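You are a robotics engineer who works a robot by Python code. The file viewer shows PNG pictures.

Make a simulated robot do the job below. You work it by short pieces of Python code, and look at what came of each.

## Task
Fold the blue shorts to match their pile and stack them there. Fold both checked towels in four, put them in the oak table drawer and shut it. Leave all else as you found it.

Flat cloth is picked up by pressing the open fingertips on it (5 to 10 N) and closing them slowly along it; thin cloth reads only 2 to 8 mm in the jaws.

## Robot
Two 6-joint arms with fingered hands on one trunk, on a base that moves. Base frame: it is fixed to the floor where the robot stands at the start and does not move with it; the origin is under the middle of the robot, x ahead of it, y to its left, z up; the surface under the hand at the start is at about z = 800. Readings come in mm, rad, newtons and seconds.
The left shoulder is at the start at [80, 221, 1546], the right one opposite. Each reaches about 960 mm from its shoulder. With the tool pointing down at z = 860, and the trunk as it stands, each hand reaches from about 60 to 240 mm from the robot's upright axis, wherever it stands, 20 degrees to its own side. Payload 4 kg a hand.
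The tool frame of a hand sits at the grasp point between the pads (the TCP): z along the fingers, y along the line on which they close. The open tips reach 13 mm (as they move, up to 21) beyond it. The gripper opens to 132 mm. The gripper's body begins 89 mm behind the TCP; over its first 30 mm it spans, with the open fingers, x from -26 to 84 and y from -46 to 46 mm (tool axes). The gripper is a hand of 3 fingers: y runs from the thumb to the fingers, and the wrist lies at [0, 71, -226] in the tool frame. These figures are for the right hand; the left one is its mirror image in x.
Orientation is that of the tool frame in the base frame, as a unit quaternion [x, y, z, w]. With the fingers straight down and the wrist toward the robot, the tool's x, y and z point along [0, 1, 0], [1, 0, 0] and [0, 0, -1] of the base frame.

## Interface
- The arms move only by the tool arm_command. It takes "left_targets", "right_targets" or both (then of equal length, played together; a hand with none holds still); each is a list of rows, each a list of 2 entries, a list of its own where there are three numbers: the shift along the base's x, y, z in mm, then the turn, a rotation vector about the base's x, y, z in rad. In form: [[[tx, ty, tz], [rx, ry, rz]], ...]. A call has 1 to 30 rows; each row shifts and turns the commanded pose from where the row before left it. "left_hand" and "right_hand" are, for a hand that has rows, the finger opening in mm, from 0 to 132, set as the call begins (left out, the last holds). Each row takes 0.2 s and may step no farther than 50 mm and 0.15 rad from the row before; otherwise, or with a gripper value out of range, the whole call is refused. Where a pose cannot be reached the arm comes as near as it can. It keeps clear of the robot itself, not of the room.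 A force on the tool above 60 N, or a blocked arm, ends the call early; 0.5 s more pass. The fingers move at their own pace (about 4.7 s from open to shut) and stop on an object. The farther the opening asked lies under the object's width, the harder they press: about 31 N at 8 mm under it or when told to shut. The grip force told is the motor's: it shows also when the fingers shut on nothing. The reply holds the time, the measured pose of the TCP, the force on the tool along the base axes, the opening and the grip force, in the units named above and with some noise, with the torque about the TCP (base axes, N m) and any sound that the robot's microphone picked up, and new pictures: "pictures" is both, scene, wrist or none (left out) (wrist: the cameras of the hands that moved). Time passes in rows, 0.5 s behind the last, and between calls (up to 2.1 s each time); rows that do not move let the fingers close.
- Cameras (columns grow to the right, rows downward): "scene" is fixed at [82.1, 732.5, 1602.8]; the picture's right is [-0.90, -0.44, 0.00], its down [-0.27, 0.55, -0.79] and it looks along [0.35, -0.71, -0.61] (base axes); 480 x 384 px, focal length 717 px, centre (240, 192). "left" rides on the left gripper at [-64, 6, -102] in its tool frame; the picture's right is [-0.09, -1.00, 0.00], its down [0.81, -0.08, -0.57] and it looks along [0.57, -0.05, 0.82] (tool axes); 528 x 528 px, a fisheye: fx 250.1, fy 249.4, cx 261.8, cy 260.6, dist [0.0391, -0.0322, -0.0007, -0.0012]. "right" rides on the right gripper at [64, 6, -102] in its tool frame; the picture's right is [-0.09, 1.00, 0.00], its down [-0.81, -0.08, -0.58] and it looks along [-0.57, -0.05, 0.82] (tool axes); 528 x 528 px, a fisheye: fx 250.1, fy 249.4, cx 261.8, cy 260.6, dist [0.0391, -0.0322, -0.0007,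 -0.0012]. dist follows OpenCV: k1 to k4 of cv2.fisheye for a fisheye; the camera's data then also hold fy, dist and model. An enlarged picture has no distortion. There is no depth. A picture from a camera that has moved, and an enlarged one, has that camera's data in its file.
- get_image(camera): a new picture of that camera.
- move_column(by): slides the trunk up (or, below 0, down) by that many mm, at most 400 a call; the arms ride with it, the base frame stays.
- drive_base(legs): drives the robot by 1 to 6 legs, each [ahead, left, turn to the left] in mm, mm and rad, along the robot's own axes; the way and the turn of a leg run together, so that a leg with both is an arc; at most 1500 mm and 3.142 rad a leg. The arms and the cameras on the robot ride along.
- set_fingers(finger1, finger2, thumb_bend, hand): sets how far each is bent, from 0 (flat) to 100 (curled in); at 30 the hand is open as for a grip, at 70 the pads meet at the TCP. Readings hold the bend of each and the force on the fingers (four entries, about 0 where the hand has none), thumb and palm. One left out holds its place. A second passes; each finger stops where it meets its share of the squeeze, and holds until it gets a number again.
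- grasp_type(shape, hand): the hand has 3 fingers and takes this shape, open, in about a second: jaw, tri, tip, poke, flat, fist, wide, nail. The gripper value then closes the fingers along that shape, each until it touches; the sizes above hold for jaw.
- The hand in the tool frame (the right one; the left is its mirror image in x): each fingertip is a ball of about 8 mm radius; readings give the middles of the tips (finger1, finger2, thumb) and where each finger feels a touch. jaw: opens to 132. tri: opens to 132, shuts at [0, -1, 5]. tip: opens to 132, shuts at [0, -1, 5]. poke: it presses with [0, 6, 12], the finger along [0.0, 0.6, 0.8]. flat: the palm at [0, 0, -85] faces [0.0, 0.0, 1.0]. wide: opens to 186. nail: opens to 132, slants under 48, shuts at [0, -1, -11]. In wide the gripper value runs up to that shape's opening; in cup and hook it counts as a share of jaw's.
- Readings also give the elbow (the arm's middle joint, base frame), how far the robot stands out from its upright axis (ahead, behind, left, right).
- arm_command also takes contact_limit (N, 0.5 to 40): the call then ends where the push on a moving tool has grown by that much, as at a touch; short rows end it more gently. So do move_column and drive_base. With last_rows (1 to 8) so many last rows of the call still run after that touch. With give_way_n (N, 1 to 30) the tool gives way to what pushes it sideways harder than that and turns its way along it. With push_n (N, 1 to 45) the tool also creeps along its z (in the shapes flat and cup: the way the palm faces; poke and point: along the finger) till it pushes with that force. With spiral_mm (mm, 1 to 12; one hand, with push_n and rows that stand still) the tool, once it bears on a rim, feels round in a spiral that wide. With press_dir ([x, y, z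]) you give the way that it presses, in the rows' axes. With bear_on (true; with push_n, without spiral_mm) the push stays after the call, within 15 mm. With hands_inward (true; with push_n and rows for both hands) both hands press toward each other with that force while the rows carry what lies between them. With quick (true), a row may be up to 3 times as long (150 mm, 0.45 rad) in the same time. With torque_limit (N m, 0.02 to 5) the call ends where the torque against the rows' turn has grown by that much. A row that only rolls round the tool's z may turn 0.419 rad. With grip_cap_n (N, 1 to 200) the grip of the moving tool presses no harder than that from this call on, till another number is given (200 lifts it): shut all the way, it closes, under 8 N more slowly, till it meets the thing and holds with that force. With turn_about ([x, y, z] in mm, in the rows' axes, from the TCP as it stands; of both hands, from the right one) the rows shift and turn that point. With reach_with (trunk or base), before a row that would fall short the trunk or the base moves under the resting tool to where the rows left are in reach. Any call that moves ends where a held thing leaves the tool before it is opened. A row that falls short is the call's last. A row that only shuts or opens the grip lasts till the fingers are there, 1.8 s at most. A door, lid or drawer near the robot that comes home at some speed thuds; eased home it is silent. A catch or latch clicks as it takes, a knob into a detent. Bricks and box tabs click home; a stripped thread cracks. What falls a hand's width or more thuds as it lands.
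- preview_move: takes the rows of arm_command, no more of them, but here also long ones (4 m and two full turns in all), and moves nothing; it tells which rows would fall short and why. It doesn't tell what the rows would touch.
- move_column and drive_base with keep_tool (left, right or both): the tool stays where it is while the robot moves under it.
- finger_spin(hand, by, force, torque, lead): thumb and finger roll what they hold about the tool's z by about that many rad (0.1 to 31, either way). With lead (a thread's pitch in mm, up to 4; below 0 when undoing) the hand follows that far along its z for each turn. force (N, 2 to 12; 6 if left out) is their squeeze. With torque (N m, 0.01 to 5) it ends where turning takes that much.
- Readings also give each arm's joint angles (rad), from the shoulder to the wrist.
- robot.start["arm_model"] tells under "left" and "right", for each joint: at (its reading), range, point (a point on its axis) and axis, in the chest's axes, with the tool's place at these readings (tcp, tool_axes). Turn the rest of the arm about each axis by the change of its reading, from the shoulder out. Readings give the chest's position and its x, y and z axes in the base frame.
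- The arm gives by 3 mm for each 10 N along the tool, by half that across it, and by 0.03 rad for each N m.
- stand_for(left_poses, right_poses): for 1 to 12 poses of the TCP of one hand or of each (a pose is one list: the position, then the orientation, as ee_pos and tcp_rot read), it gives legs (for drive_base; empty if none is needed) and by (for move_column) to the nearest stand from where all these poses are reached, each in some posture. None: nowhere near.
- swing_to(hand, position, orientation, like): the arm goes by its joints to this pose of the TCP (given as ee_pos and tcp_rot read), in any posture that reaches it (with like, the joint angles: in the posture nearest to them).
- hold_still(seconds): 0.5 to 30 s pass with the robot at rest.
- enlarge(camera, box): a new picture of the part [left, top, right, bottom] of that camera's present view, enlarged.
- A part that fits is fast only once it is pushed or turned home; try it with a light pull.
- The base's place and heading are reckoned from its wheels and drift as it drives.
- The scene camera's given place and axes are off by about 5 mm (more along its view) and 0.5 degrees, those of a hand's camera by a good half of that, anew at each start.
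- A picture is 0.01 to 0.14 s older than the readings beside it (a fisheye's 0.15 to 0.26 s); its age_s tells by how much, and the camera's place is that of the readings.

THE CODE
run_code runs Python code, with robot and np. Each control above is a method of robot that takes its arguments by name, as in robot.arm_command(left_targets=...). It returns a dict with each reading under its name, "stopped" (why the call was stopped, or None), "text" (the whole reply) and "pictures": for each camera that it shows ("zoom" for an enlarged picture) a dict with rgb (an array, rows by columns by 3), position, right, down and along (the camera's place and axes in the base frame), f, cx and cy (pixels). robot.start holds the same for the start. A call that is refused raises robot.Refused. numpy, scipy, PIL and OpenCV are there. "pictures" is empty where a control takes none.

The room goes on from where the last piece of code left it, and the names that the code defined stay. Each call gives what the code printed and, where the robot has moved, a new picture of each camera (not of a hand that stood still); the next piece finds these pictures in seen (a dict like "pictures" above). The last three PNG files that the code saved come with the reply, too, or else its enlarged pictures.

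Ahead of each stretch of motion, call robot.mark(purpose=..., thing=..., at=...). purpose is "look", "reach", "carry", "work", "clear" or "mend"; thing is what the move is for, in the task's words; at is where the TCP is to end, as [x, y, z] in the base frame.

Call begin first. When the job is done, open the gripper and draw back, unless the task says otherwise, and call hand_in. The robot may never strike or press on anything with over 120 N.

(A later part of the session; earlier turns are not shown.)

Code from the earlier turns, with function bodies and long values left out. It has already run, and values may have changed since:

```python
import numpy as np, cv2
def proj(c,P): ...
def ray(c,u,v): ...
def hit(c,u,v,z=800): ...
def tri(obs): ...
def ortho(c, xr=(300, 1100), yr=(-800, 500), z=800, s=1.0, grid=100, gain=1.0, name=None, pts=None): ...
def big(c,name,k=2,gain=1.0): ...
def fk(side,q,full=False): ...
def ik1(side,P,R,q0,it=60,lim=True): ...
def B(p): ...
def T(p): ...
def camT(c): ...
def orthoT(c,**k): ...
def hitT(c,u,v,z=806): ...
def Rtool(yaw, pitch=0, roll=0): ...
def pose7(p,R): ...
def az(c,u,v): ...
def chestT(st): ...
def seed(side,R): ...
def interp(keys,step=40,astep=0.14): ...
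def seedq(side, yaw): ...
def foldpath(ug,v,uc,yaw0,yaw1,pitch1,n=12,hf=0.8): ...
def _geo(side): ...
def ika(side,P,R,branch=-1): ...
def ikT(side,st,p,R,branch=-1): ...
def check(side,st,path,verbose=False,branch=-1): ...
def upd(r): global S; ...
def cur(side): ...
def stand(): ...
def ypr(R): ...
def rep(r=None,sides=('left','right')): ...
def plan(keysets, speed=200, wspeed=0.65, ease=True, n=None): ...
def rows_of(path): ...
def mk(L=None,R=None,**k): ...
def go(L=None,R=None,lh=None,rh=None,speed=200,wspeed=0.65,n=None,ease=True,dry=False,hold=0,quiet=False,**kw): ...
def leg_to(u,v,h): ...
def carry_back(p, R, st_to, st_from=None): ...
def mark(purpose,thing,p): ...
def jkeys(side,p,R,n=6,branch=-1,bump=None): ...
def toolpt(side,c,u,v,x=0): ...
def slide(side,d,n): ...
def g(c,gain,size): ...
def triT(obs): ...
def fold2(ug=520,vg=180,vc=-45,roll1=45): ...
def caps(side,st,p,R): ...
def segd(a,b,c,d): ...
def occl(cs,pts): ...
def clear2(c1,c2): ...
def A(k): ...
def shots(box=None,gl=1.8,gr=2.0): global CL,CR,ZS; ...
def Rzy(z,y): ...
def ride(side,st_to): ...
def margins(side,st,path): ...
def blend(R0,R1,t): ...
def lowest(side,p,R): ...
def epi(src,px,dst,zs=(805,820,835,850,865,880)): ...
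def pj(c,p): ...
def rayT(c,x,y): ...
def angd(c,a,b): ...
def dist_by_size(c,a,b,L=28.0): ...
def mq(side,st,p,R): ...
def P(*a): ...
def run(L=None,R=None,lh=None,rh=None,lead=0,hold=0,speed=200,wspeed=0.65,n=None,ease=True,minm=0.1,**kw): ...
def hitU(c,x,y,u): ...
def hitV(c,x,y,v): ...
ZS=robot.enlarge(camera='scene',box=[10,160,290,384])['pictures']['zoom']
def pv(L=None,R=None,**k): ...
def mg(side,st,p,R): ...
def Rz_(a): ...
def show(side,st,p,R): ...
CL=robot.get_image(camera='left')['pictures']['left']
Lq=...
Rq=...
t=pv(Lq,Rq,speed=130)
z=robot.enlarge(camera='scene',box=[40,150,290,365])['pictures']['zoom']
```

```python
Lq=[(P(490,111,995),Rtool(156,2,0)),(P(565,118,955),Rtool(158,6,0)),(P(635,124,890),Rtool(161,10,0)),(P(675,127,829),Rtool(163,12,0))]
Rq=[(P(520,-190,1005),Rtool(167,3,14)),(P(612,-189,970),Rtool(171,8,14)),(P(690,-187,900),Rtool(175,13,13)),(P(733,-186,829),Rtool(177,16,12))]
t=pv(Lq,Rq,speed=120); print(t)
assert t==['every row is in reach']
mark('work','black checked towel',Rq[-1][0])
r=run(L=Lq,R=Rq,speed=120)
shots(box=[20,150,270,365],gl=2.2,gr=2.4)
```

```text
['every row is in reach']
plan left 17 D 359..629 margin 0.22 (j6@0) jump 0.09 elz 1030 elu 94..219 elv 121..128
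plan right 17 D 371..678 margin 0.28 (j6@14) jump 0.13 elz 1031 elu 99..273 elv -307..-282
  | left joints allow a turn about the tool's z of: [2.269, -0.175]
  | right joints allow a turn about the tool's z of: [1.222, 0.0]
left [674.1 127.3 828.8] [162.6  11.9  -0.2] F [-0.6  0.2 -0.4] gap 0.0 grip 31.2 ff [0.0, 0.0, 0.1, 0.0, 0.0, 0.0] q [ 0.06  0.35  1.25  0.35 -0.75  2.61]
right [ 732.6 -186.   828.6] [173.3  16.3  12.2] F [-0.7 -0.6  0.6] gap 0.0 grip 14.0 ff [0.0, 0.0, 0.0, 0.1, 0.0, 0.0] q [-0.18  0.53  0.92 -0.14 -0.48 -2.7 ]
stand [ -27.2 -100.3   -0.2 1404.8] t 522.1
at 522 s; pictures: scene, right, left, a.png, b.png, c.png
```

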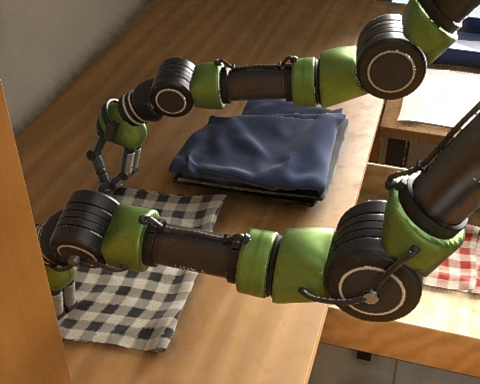

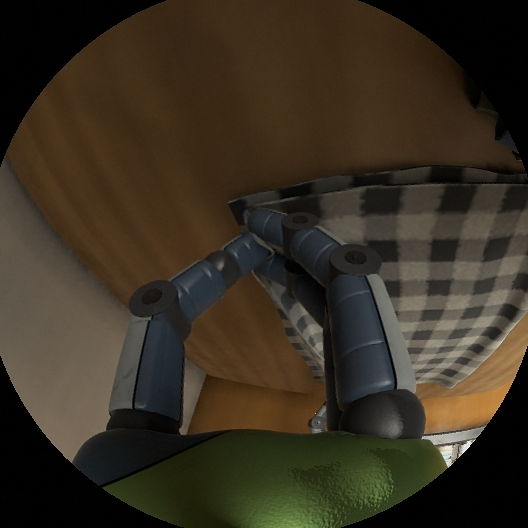

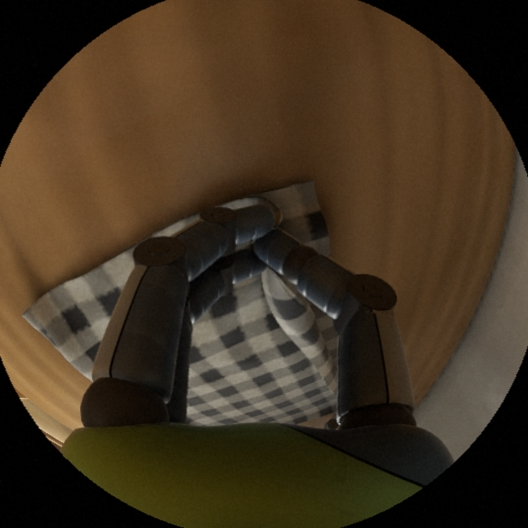

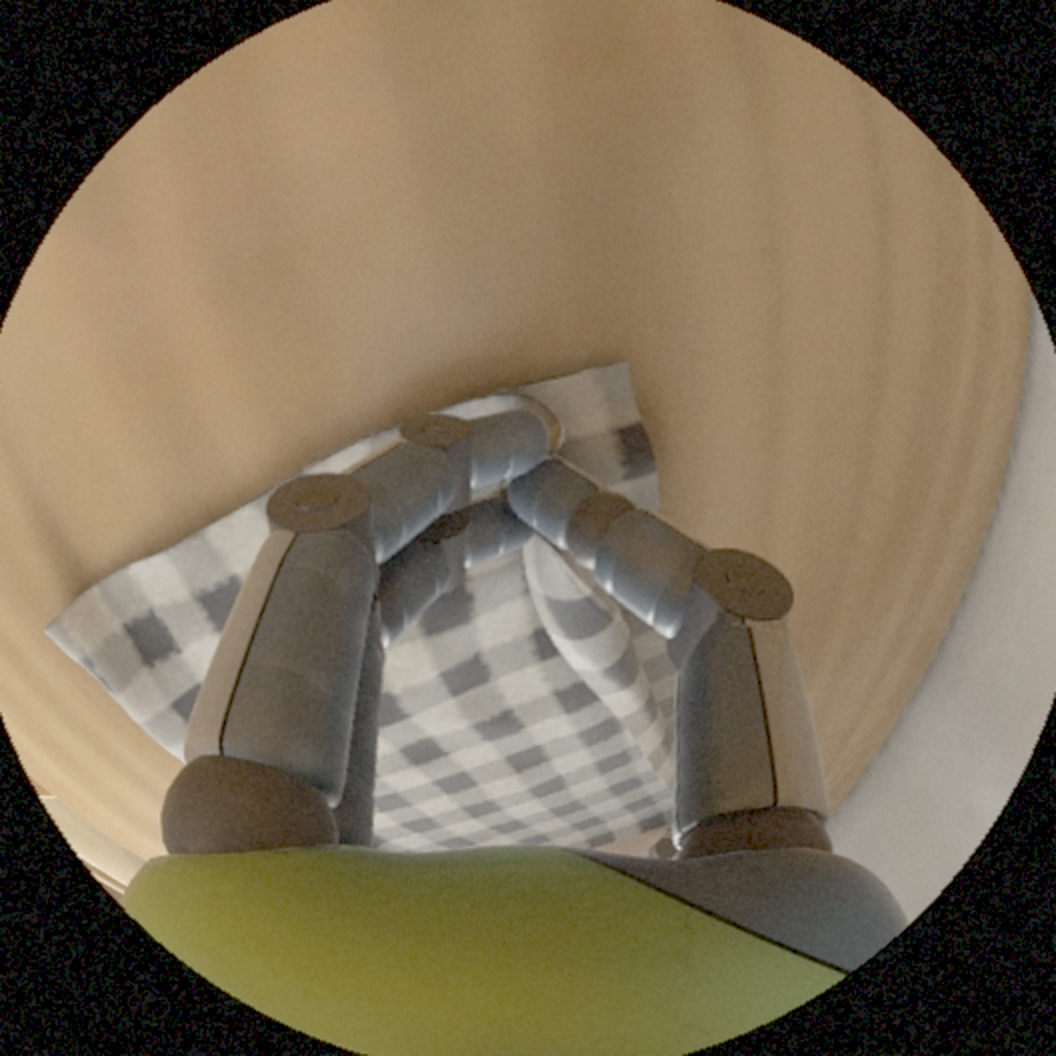

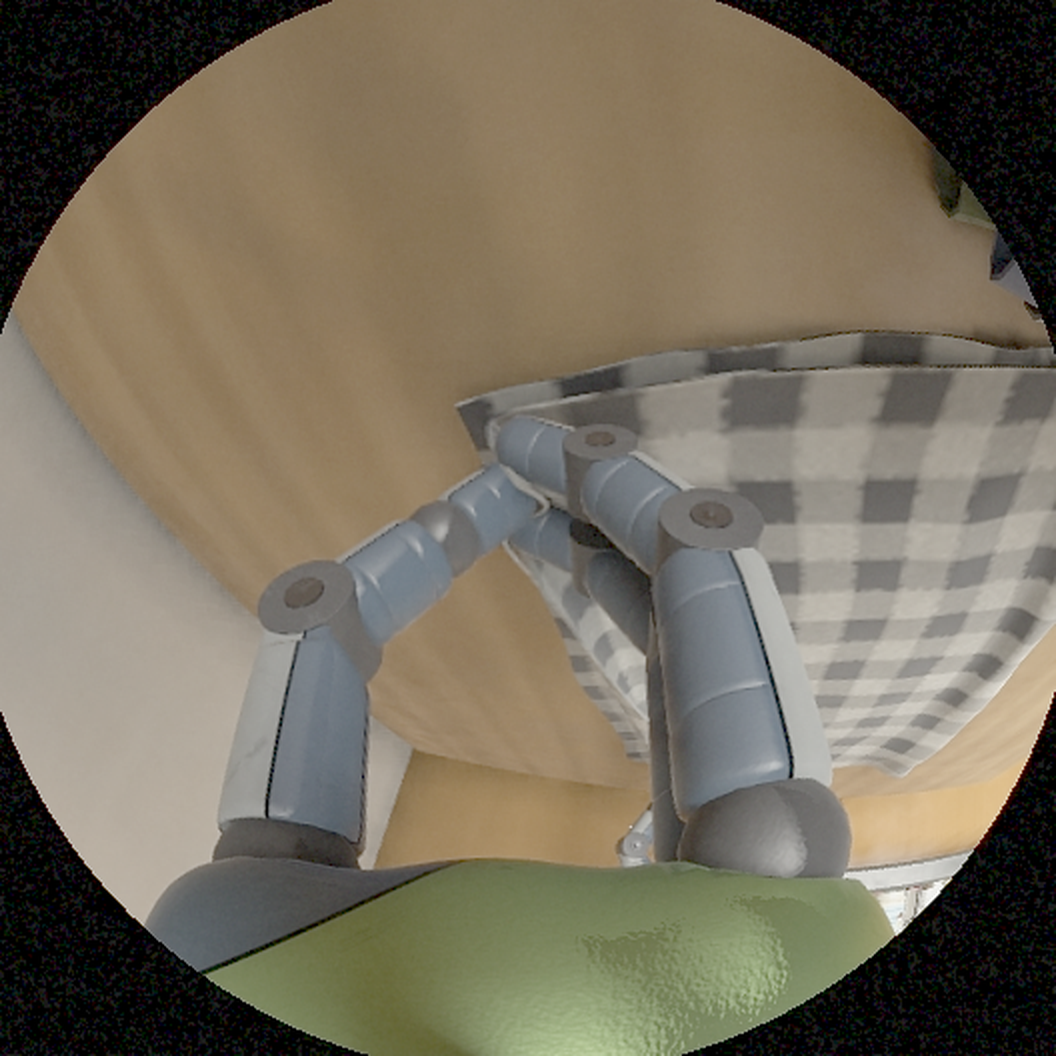

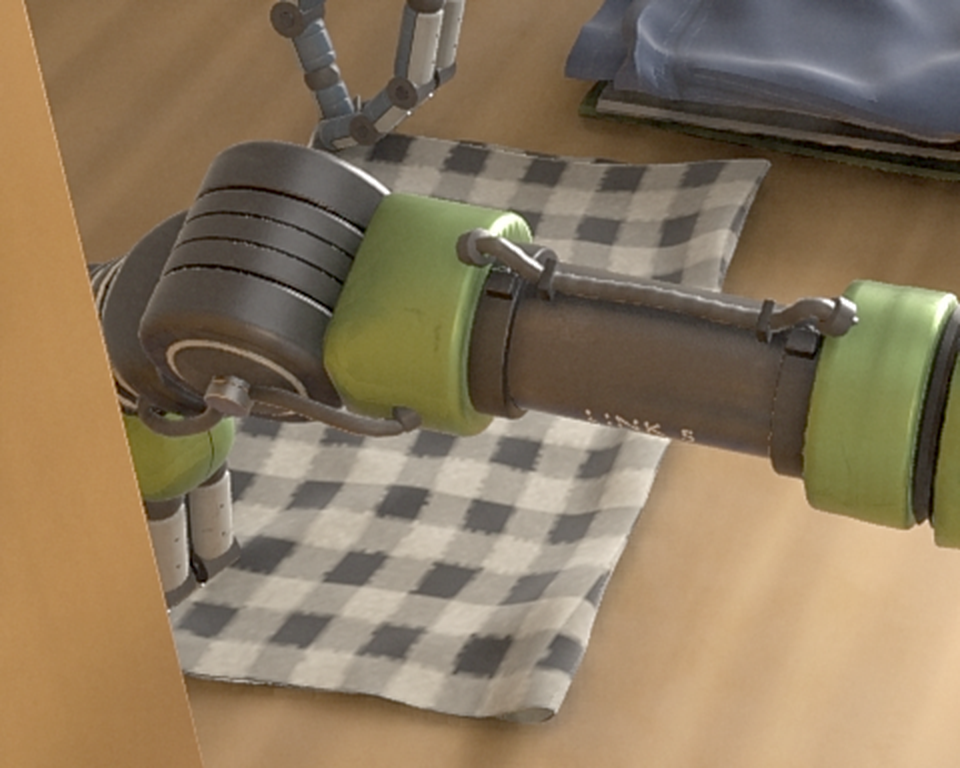

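```python
print('fold L',np.round(hitT(CL,45/2,631/2,808)),'foldS',np.round(hitT(ZS,555/2,715/2,808)),np.round(hitT(ZS,770/2,160/2,808)),np.round(hitT(ZS,645/2,500/2,808)))
print('FL',np.round(hitT(CL,627/2,363/2,803)),'FR',np.round(hitT(CR,456/2,405/2,805)))
for ch in (1340,1320,1300):
    st=(-27,-100,0,ch); print(ch)
    for pt in (0,3):
        a=(P(725,-28,815),Rtool(96,pt,0)); show('left',st,*a)
    b=(P(497,-53,815),Rtool(-84,0,0)); show('right',st,*b)
    print(round(clear2(caps('left',st,*a),caps('right',st,*b))))
```

```text
fold L [479. 122. 808.] foldS [495. 100. 808.] [ 523. -267.  808.] [501. -22. 808.]
FL [712. 146. 803.] FR [ 755. -198.  805.]
1340
l [725. -28. 815.] [96.  0.  0.] m 0.81 j 5 [-0.12  1.04  0.22  0.74 -1.2   1.54] D 734.0 el [ 393.   80. 1185.] wr [ 706.   44. 1046.] short 13.0
l [725. -28. 815.] [96.  3.  0.] m 0.85 j 5 [-0.12  1.04  0.22  0.75 -1.15  1.49] D 724.0 el [ 392.   79. 1182.] wr [ 704.   43. 1041.] short 3.0
r [497. -53. 815.] [-84.   0.   0.] m 0.44 j 5 [-0.41  0.32  1.5   0.66 -1.56  1.96] D 578.0 el [ 192. -261.  996.] wr [ 505. -124. 1040.] short 1.0
93
1320
l [725. -28. 815.] [96.  0.  0.] m 0.79 j 5 [-0.12  1.07  0.22  0.73 -1.22  1.55] D 726.0 el [ 397.   80. 1173.] wr [ 713.   43. 1042.] short 5.0
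l [725. -28. 815.] [96.  3.  0.] m 0.74 j 5 [-0.12  0.95  0.46  0.71 -1.26  1.6 ] D 716.0 el [ 377.   81. 1133.] wr [ 706.   42. 1040.] short 0.0
r [497. -53. 815.] [-84.   0.   0.] m 0.4 j 5 [-0.41  0.32  1.54  0.66 -1.61  1.99] D 568.0 el [ 195. -260.  977.] wr [ 505. -124. 1040.] short 1.0
77
1300
l [725. -28. 815.] [96.  0.  0.] m 0.71 j 5 [-0.12  1.02  0.38  0.71 -1.3   1.63] D 719.0 el [ 389.   80. 1137.] wr [ 718.   42. 1041.] short 0.0
l [725. -28. 815.] [96.  3.  0.] m 0.67 j 5 [-0.12  0.91  0.59  0.69 -1.34  1.67] D 708.0 el [ 369.   82. 1100.] wr [ 706.   42. 1040.] short 0.0
r [497. -53. 815.] [-84.   0.   0.] m 0.36 j 5 [-0.41  0.34  1.58  0.66 -1.65  2.03] D 558.0 el [ 198. -258.  959.] wr [ 505. -124. 1040.] short 1.0
67
at 522 s; pictures: none, as the robot has not moved
```

```python
pl,Rl=cur('left'); pr,Rr=cur('right'); st=stand()
L1=[(P(680,128,827),Rl)]; R1=[(P(739,-188,827),Rr)]
L2=[(P(715,122,825),Rl),(P(750,108,830),Rl),(P(755,75,880),Rtool(145,13,0)),(P(738,20,930),Rtool(120,10,0))]
R2=[(P(762,-186,826),Rr),(P(782,-183,836),Rr),(P(770,-185,885),Rtool(150,22,8)),(P(725,-185,925),Rtool(105,30,2))]
L3=[(P(730,-5,942),Rtool(108,8,0)),(P(726,-20,948),Rtool(100,6,0)),(P(725,-26,950),Rtool(97,4,0)),(P(725,-28,950),Rtool(96,3,0))]
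R3=[(P(670,-175,940),Rtool(50,38,0)),(P(610,-150,945),Rtool(-5,40,0)),(P(545,-100,950),Rtool(-52,26,0)),(P(500,-58,950),Rtool(-84,8,0))]
LL=L1+L2+L3; RR=R1+R2+R3
print([round(clear2(caps('left',st,*a),caps('right',st,*b))) for a,b in zip(LL,RR)])
for a,b in zip(LL,RR): print(mq('left',st,*a)[:2],mq('left',st,*a)[3][0],mq('right',st,*b)[:2],mq('right',st,*b)[3][0])
print(pv(L2,R2,speed=110))
```

```text
[237, 227, 209, 167, 87, 91, 96, 100, 61]
(np.float64(0.4), 6) 635.0 (np.float64(0.3), 6) 684.0
(np.float64(0.42), 6) 665.0 (np.float64(0.32), 6) 704.0
(np.float64(0.43), 6) 691.0 (np.float64(0.37), 6) 716.0
(np.float64(0.73), 6) 675.0 (np.float64(1.12), 6) 682.0
(np.float64(0.84), 5) 665.0 (np.float64(0.66), 5) 650.0
(np.float64(0.7), 5) 672.0 (np.float64(0.17), 5) 612.0
(np.float64(0.62), 5) 683.0 (np.float64(0.06), 5) 552.0
(np.float64(0.59), 5) 692.0 (np.float64(0.2), 5) 520.0
(np.float64(0.58), 5) 697.0 (np.float64(0.37), 5) 521.0
['every row is in reach']
at 522 s; pictures: scene
```

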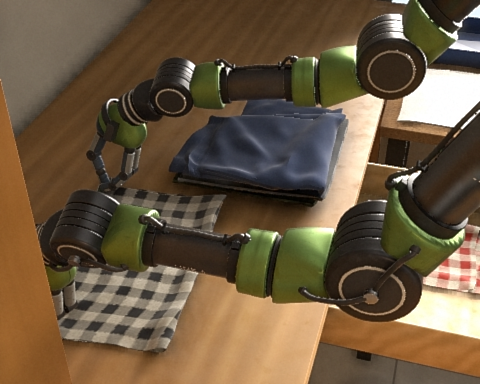

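```python
mark('clear','black checked towel',R2[-1][0])
r=run(L=L1,R=R1,lh=28,rh=28,n=1,hold=3)
r=run(L=L2,R=R2,speed=100,wspeed=0.7)
shots(box=[20,150,270,365],gl=2.2,gr=2.4)
```

```text
plan left 1 D 629..635 margin 0.39 (j6@0) jump 0.03 elz 1067 elu 219..225 elv 128..129
plan right 1 D 678..684 margin 0.30 (j6@1) jump 0.05 elz 1103 elu 273..281 elv -282..-282
  | left joints allow a turn about the tool's z of: [1.92, -0.175]
  | right joints allow a turn about the tool's z of: [1.222, 0.0]
left [680.1 127.9 826.7] [162.6  11.9  -0.2] F [-1.3  0.  -1.3] gap 27.5 grip 0.1 ff [0.0, 0.0, 0.0, 0.0, 0.1, 0.0] q [ 0.06  0.37  1.21  0.36 -0.74  2.6 ]
right [ 739.3 -188.6  826.7] [173.4  16.2  12.1] F [-0.8 -0.8  1.5] gap 29.2 grip 0.2 ff [0.0, 0.0, 0.0, 0.0, 0.0, 0.1] q [-0.18  0.56  0.88 -0.13 -0.45 -2.71]
stand [ -27.2 -100.3   -0.2 1404.8] t 523.3
plan left 14 D 635..690 margin 0.40 (j6@0) jump 0.12 elz 1070 elu 226..320 elv 102..129
plan right 14 D 649..716 margin 0.30 (j6@0) jump 0.23 elz 1109 elu 273..343 elv -282..-241
  | left joints allow a turn about the tool's z of: [0.873, -0.698]
  | right joints allow a turn about the tool's z of: [4.538, -1.396]
left [738.5  19.8 929.5] [119.9  10.1   0.1] F [-0.4  1.5 -1.7] gap 27.5 grip 0.0 ff [0.1, 0.0, 0.0, 0.1, 0.0, 0.0] q [-0.06  0.68  1.03  0.61 -1.17  2.02]
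right [ 724.6 -184.8  925.5] [103.1  30.1   1.8] F [0.8 0.7 1.6] gap 29.2 grip 0.0 ff [0.0, 0.0, 0.0, 0.0, 0.0, 0.0] q [-0.36  0.57  1.13 -0.87 -1.36 -1.24]
stand [ -27.2 -100.3   -0.2 1404.8] t 527.0
at 527 s; pictures: scene, right, left, a.png, b.png, c.png
```

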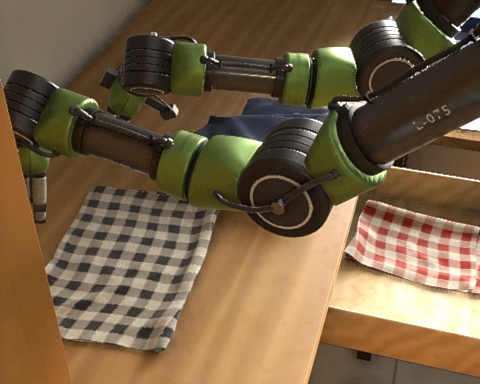

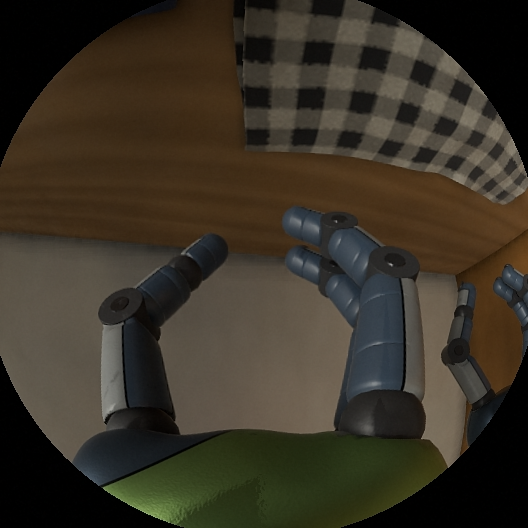

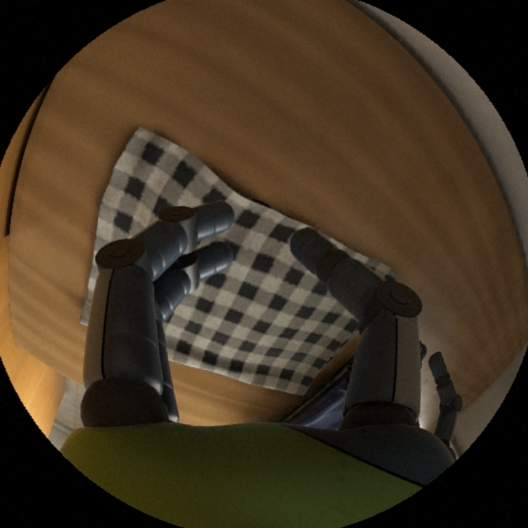

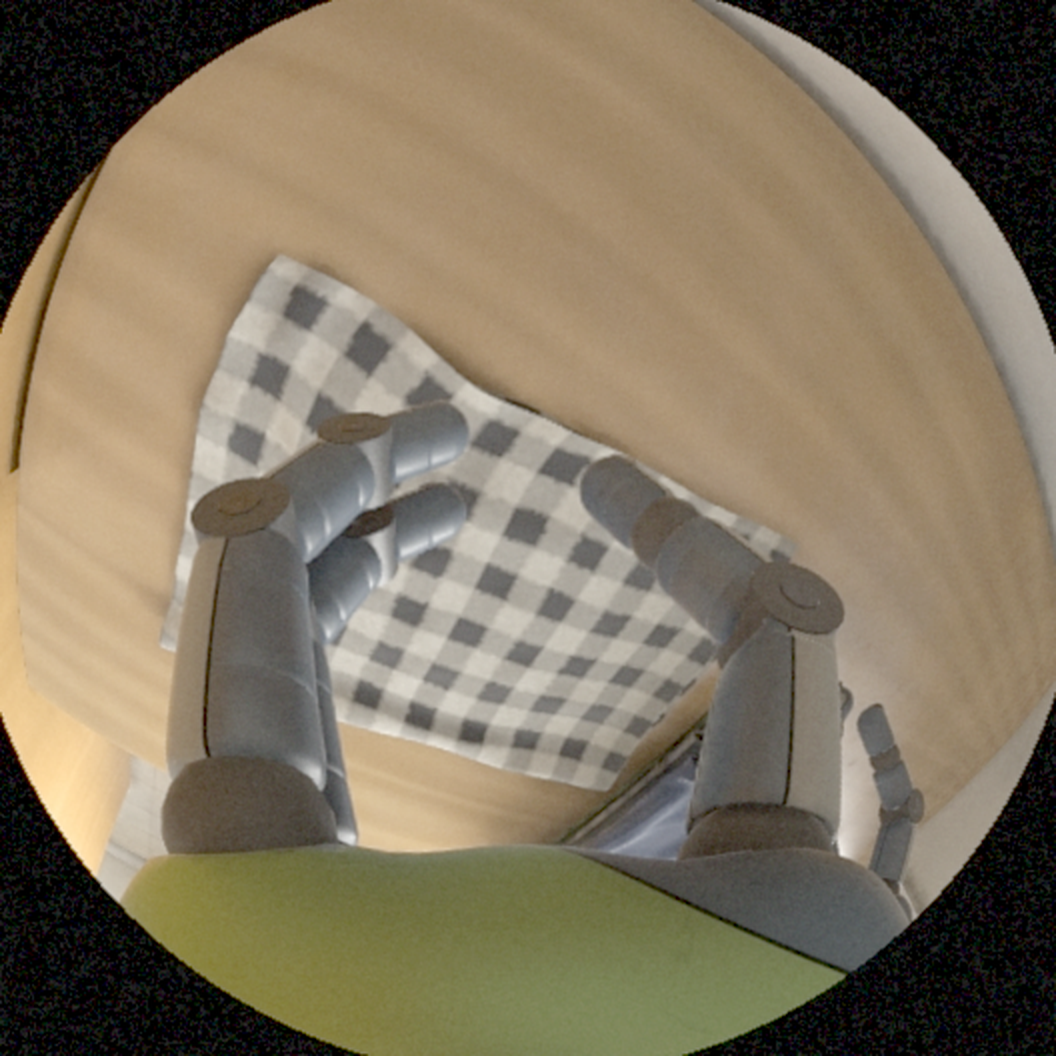

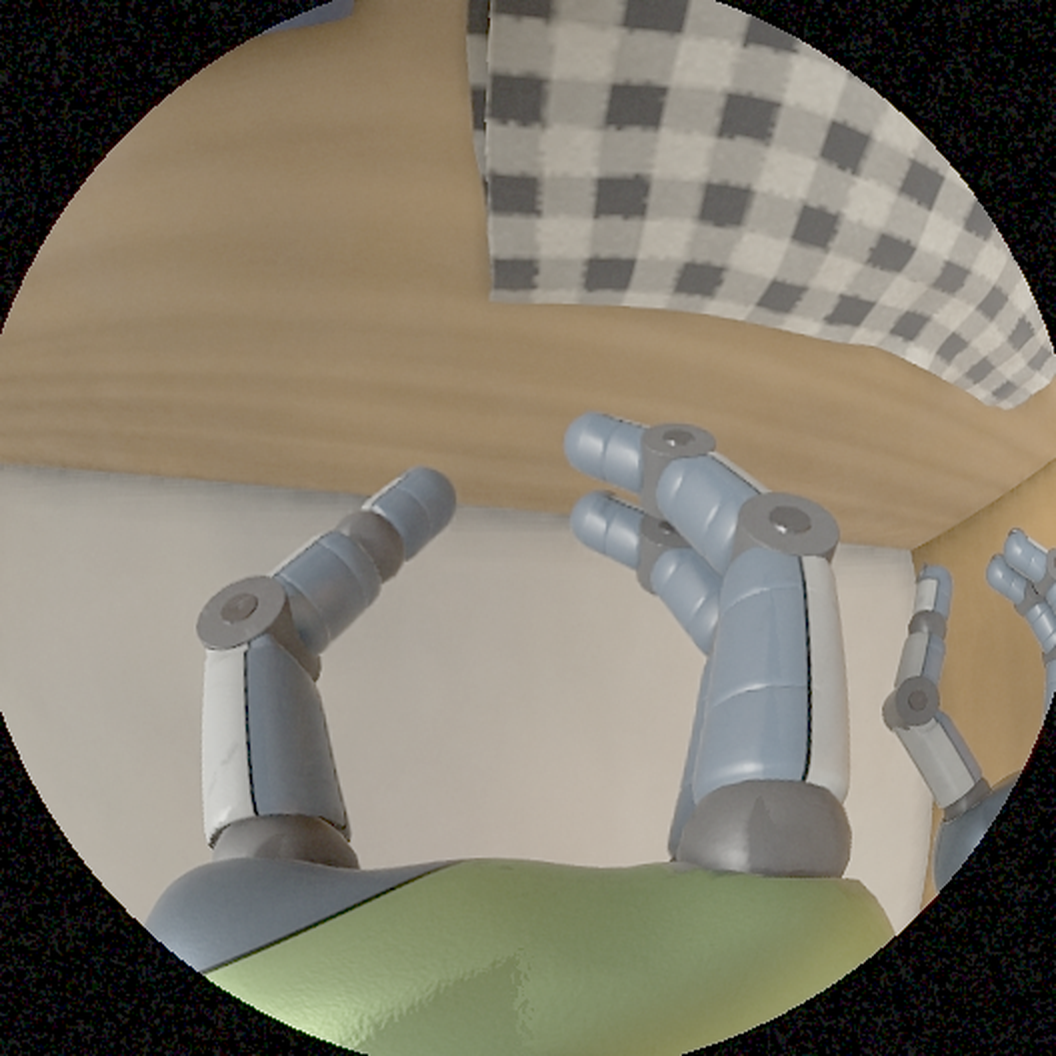

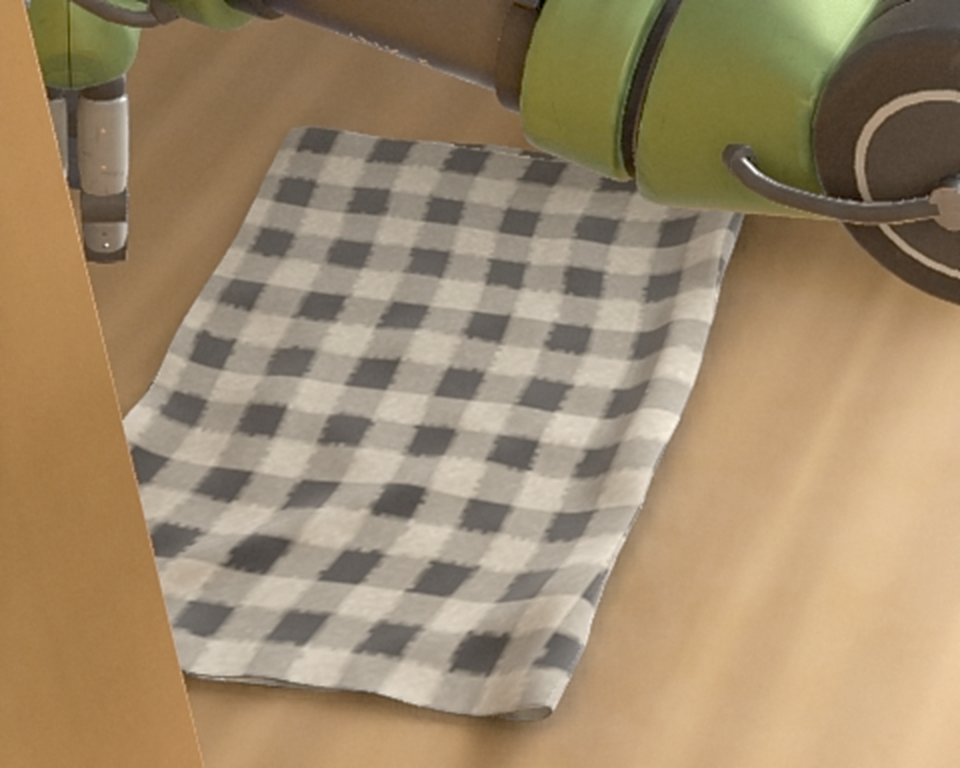

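```python
z=robot.enlarge(camera='left',box=[70,110,410,410])['pictures']['zoom']; ZB24=z
orthoT(z,xr=(440,840),yr=(-240,160),z=806,s=2.4,name='a.png',gain=2.4,grid=50)
z=robot.enlarge(camera='left',box=[205,165,335,260])['pictures']['zoom']; ZB25=z
big(z,'b.png',2,2.6)
z=robot.enlarge(camera='right',box=[220,0,528,215])['pictures']['zoom']; ZB26=z
orthoT(z,xr=(440,840),yr=(-240,160),z=806,s=2.4,name='c.png',gain=2.4,grid=50)
```

```text
at 527 s; pictures: a.png, b.png, c.png
```

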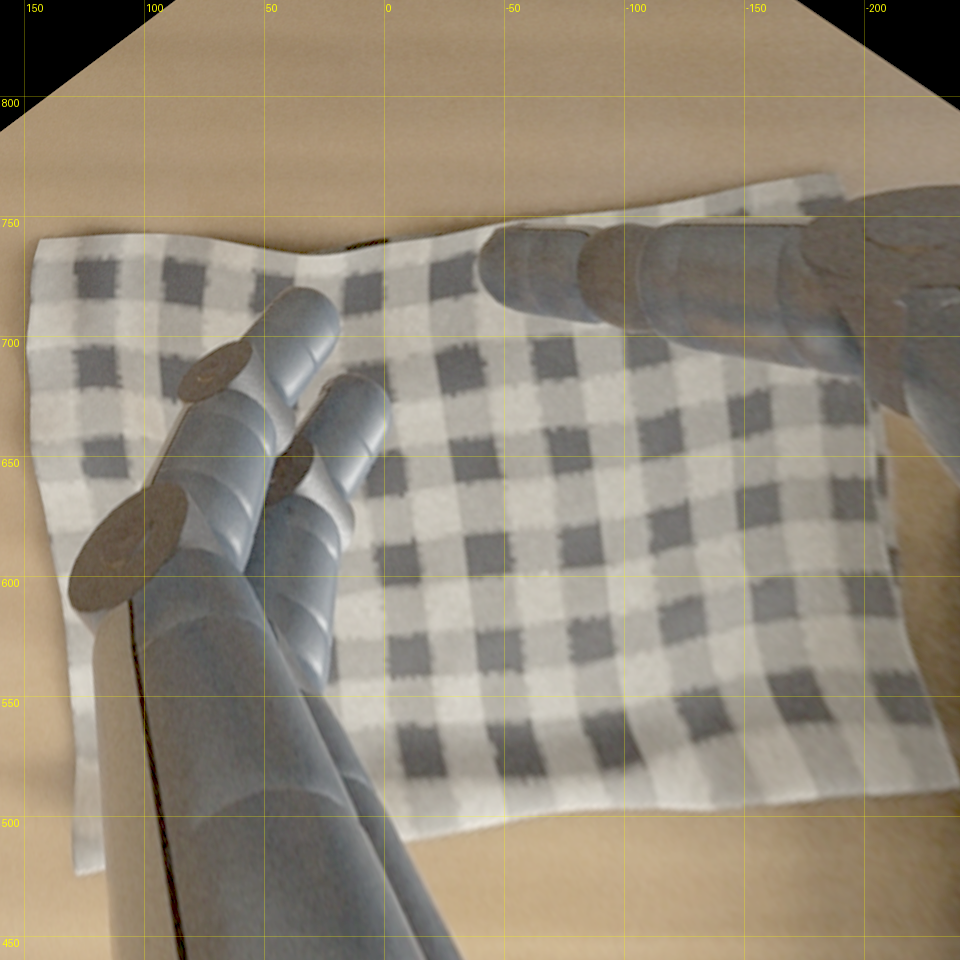

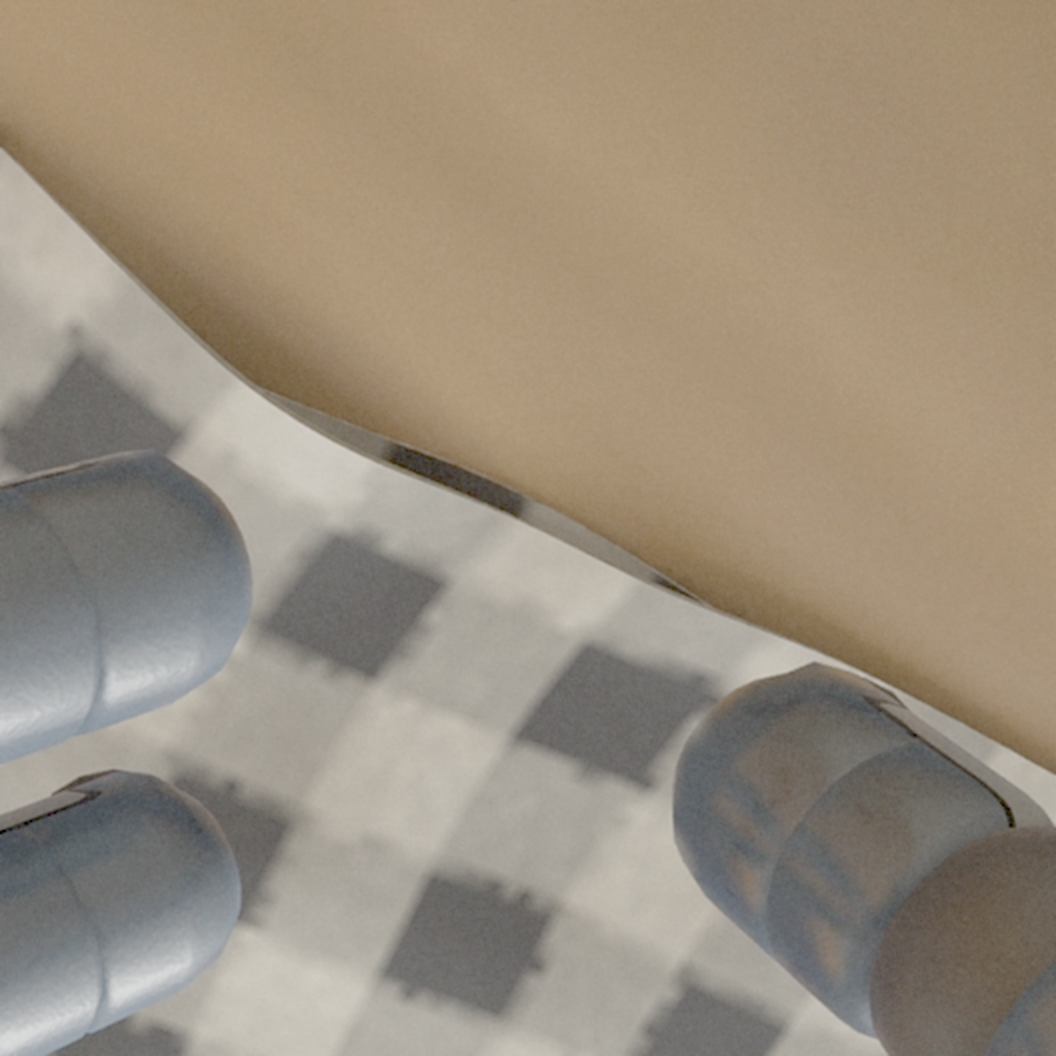

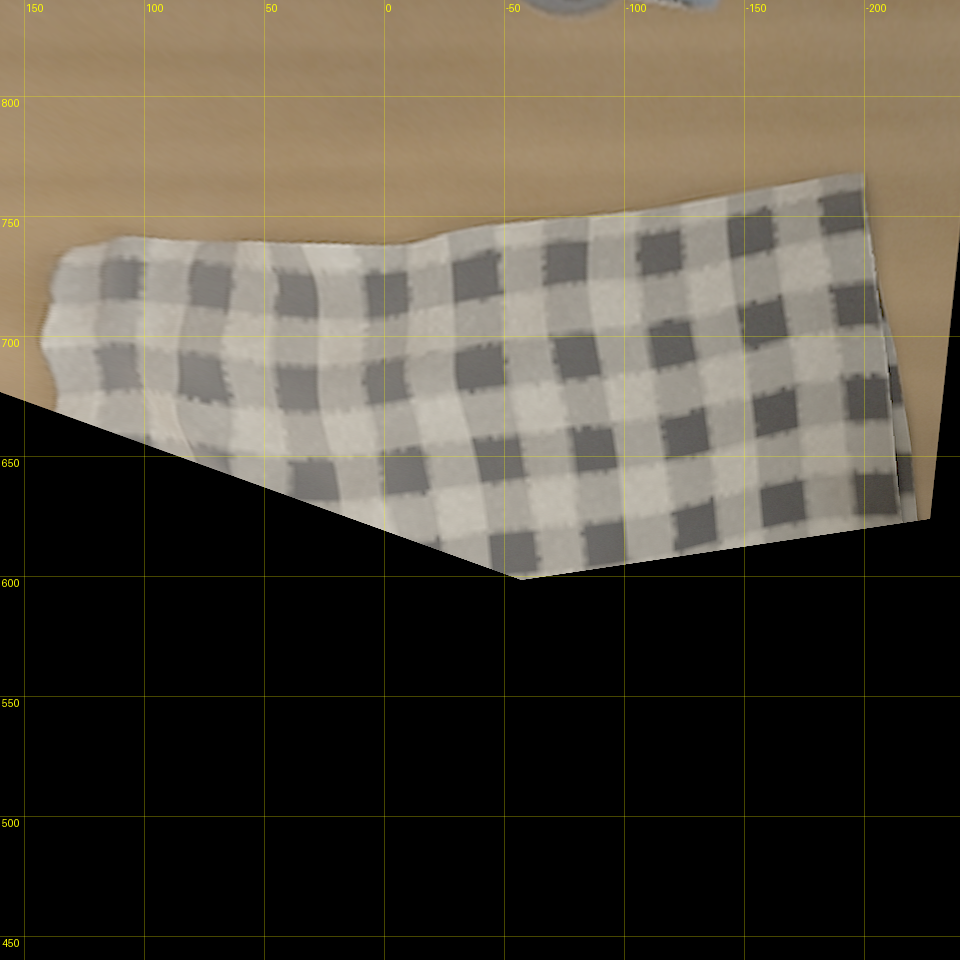

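```python
st=stand()
L3=[(P(733,2,940),Rtool(108,8,0)),(P(728,-12,946),Rtool(100,6,0)),(P(726,-20,950),Rtool(97,3,0)),(P(725,-24,950),Rtool(96,0,0))]
R3=[(P(685,-178,935),Rtool(50,42,0)),(P(630,-155,938),Rtool(-5,46,0)),(P(565,-100,945),Rtool(-52,28,0)),(P(521,-48,950),Rtool(-84,0,0))]
print([round(clear2(caps('left',st,*a),caps('right',st,*b))) for a,b in zip(L3,R3)])
go(L=L3,R=R3,speed=200,wspeed=0.72,dry=True,quiet=True)
st2=(st[0],st[1],st[2],1305)
a=(P(725,-24,815),Rtool(96,0,0)); b=(P(521,-45,815),Rtool(-84,0,0))
show('left',st2,*a); show('right',st2,*b); print(clear2(caps('left',st2,*a),caps('right',st2,*b)))
```

```text
[96, 95, 93, 57]
plan left 26 rows D 665..707 margin 0.58 (j5@22) jump 0.03 elz 1140 elu 320..378 elv 83..102
plan right 26 rows D 535..649 margin 0.16 (j5@17) jump 0.15 elz 1059 elu 191..272 elv -270..-241
every row is in reach
left fingertips at the last pose, as now bent (base frame): [[724.0, 121.0, 945.0], [701.0, 114.0, 945.0], [725.0, 74.0, 946.0]]
right fingertips at the last pose, as now bent (base frame): [[540.0, 21.0, 945.0], [517.0, 15.0, 945.0], [516.0, 61.0, 946.0]]
l [725. -24. 815.] [96.  0.  0.] m 0.72 j 5 [-0.1   1.03  0.35  0.71 -1.29  1.61] D 719.0 el [ 391.   82. 1144.] wr [ 718.   46. 1041.] short 0.0
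r [521. -45. 815.] [-84.   0.   0.] m 0.39 j 5 [-0.41  0.4   1.47  0.66 -1.61  1.99] D 584.0 el [ 218. -250.  975.] wr [ 529. -116. 1040.] short 1.0
74.45260156570717
at 527 s; pictures: scene
```

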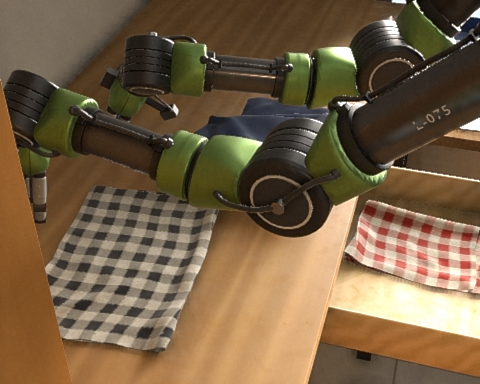

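```python
mark('reach','black checked towel',P(521,-45,815))
r=run(L=L3,R=R3,lh=43,rh=43,speed=200,wspeed=0.72)
CLh=robot.get_image(camera='left')['pictures']['left']; CRh=robot.get_image(camera='right')['pictures']['right']
r=robot.move_column(by=-100); upd(r); print(r['stopped']); rep(r,('left','right'))
CL=robot.get_image(camera='left')['pictures']['left']; CR=robot.get_image(camera='right')['pictures']['right']
orthoT(CL,xr=(640,800),yr=(-105,55),z=806,s=6,name='a.png',gain=2.4,grid=20)
orthoT(CR,xr=(440,600),yr=(-125,35),z=808,s=6,name='b.png',gain=2.2,grid=20)
orthoT(CRh,xr=(420,820),yr=(-250,150),z=808,s=2.4,name='c.png',gain=2.2,grid=50)
```

```text
plan left 26 D 665..707 margin 0.58 (j5@22) jump 0.03 elz 1140 elu 320..378 elv 83..102
plan right 26 D 535..649 margin 0.16 (j5@17) jump 0.15 elz 1059 elu 191..272 elv -270..-241
  | left joints allow a turn about the tool's z of: [0.175, -1.047]
  | right joints allow a turn about the tool's z of: [0.873, -0.524]
left [724.2 -23.8 950.5] [96.2 -0.1 -0.2] F [-0.2  0.4 -1.3] gap 42.2 grip 0.1 ff [0.0, 0.0, 0.1, 0.1, 0.1, 0.1] q [-0.1   0.93  0.66  0.69 -1.44  1.75]
right [521.6 -47.6 949.8] [-84.    0.1   0.2] F [ 0.6 -0.7  0.1] gap 43.2 grip 0.0 ff [0.1, 0.0, 0.0, 0.1, 0.0, 0.0] q [-0.41  0.42  1.56  0.67 -1.69  2.05]
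stand [ -27.2 -100.3   -0.2 1404.8] t 533.5
None
left [724.3 -24.  851. ] [96.2 -0.1 -0.2] F [-0.7  0.1 -0.5] gap 42.2 grip 0.0 ff [0.0, 0.1, 0.0, 0.0, 0.0, 0.1] q [-0.1   0.93  0.66  0.69 -1.44  1.75]
right [521.2 -47.7 850.5] [-84.    0.1   0.2] F [-0.2 -1.3  1.1] gap 43.2 grip 0.0 ff [0.0, 0.0, 0.0, 0.0, 0.1, 0.0] q [-0.41  0.42  1.56  0.67 -1.69  2.05]
stand [ -27.2 -100.3   -0.2 1304.8] t 535.4
at 535 s; pictures: scene, right, left, a.png, b.png, c.png
```

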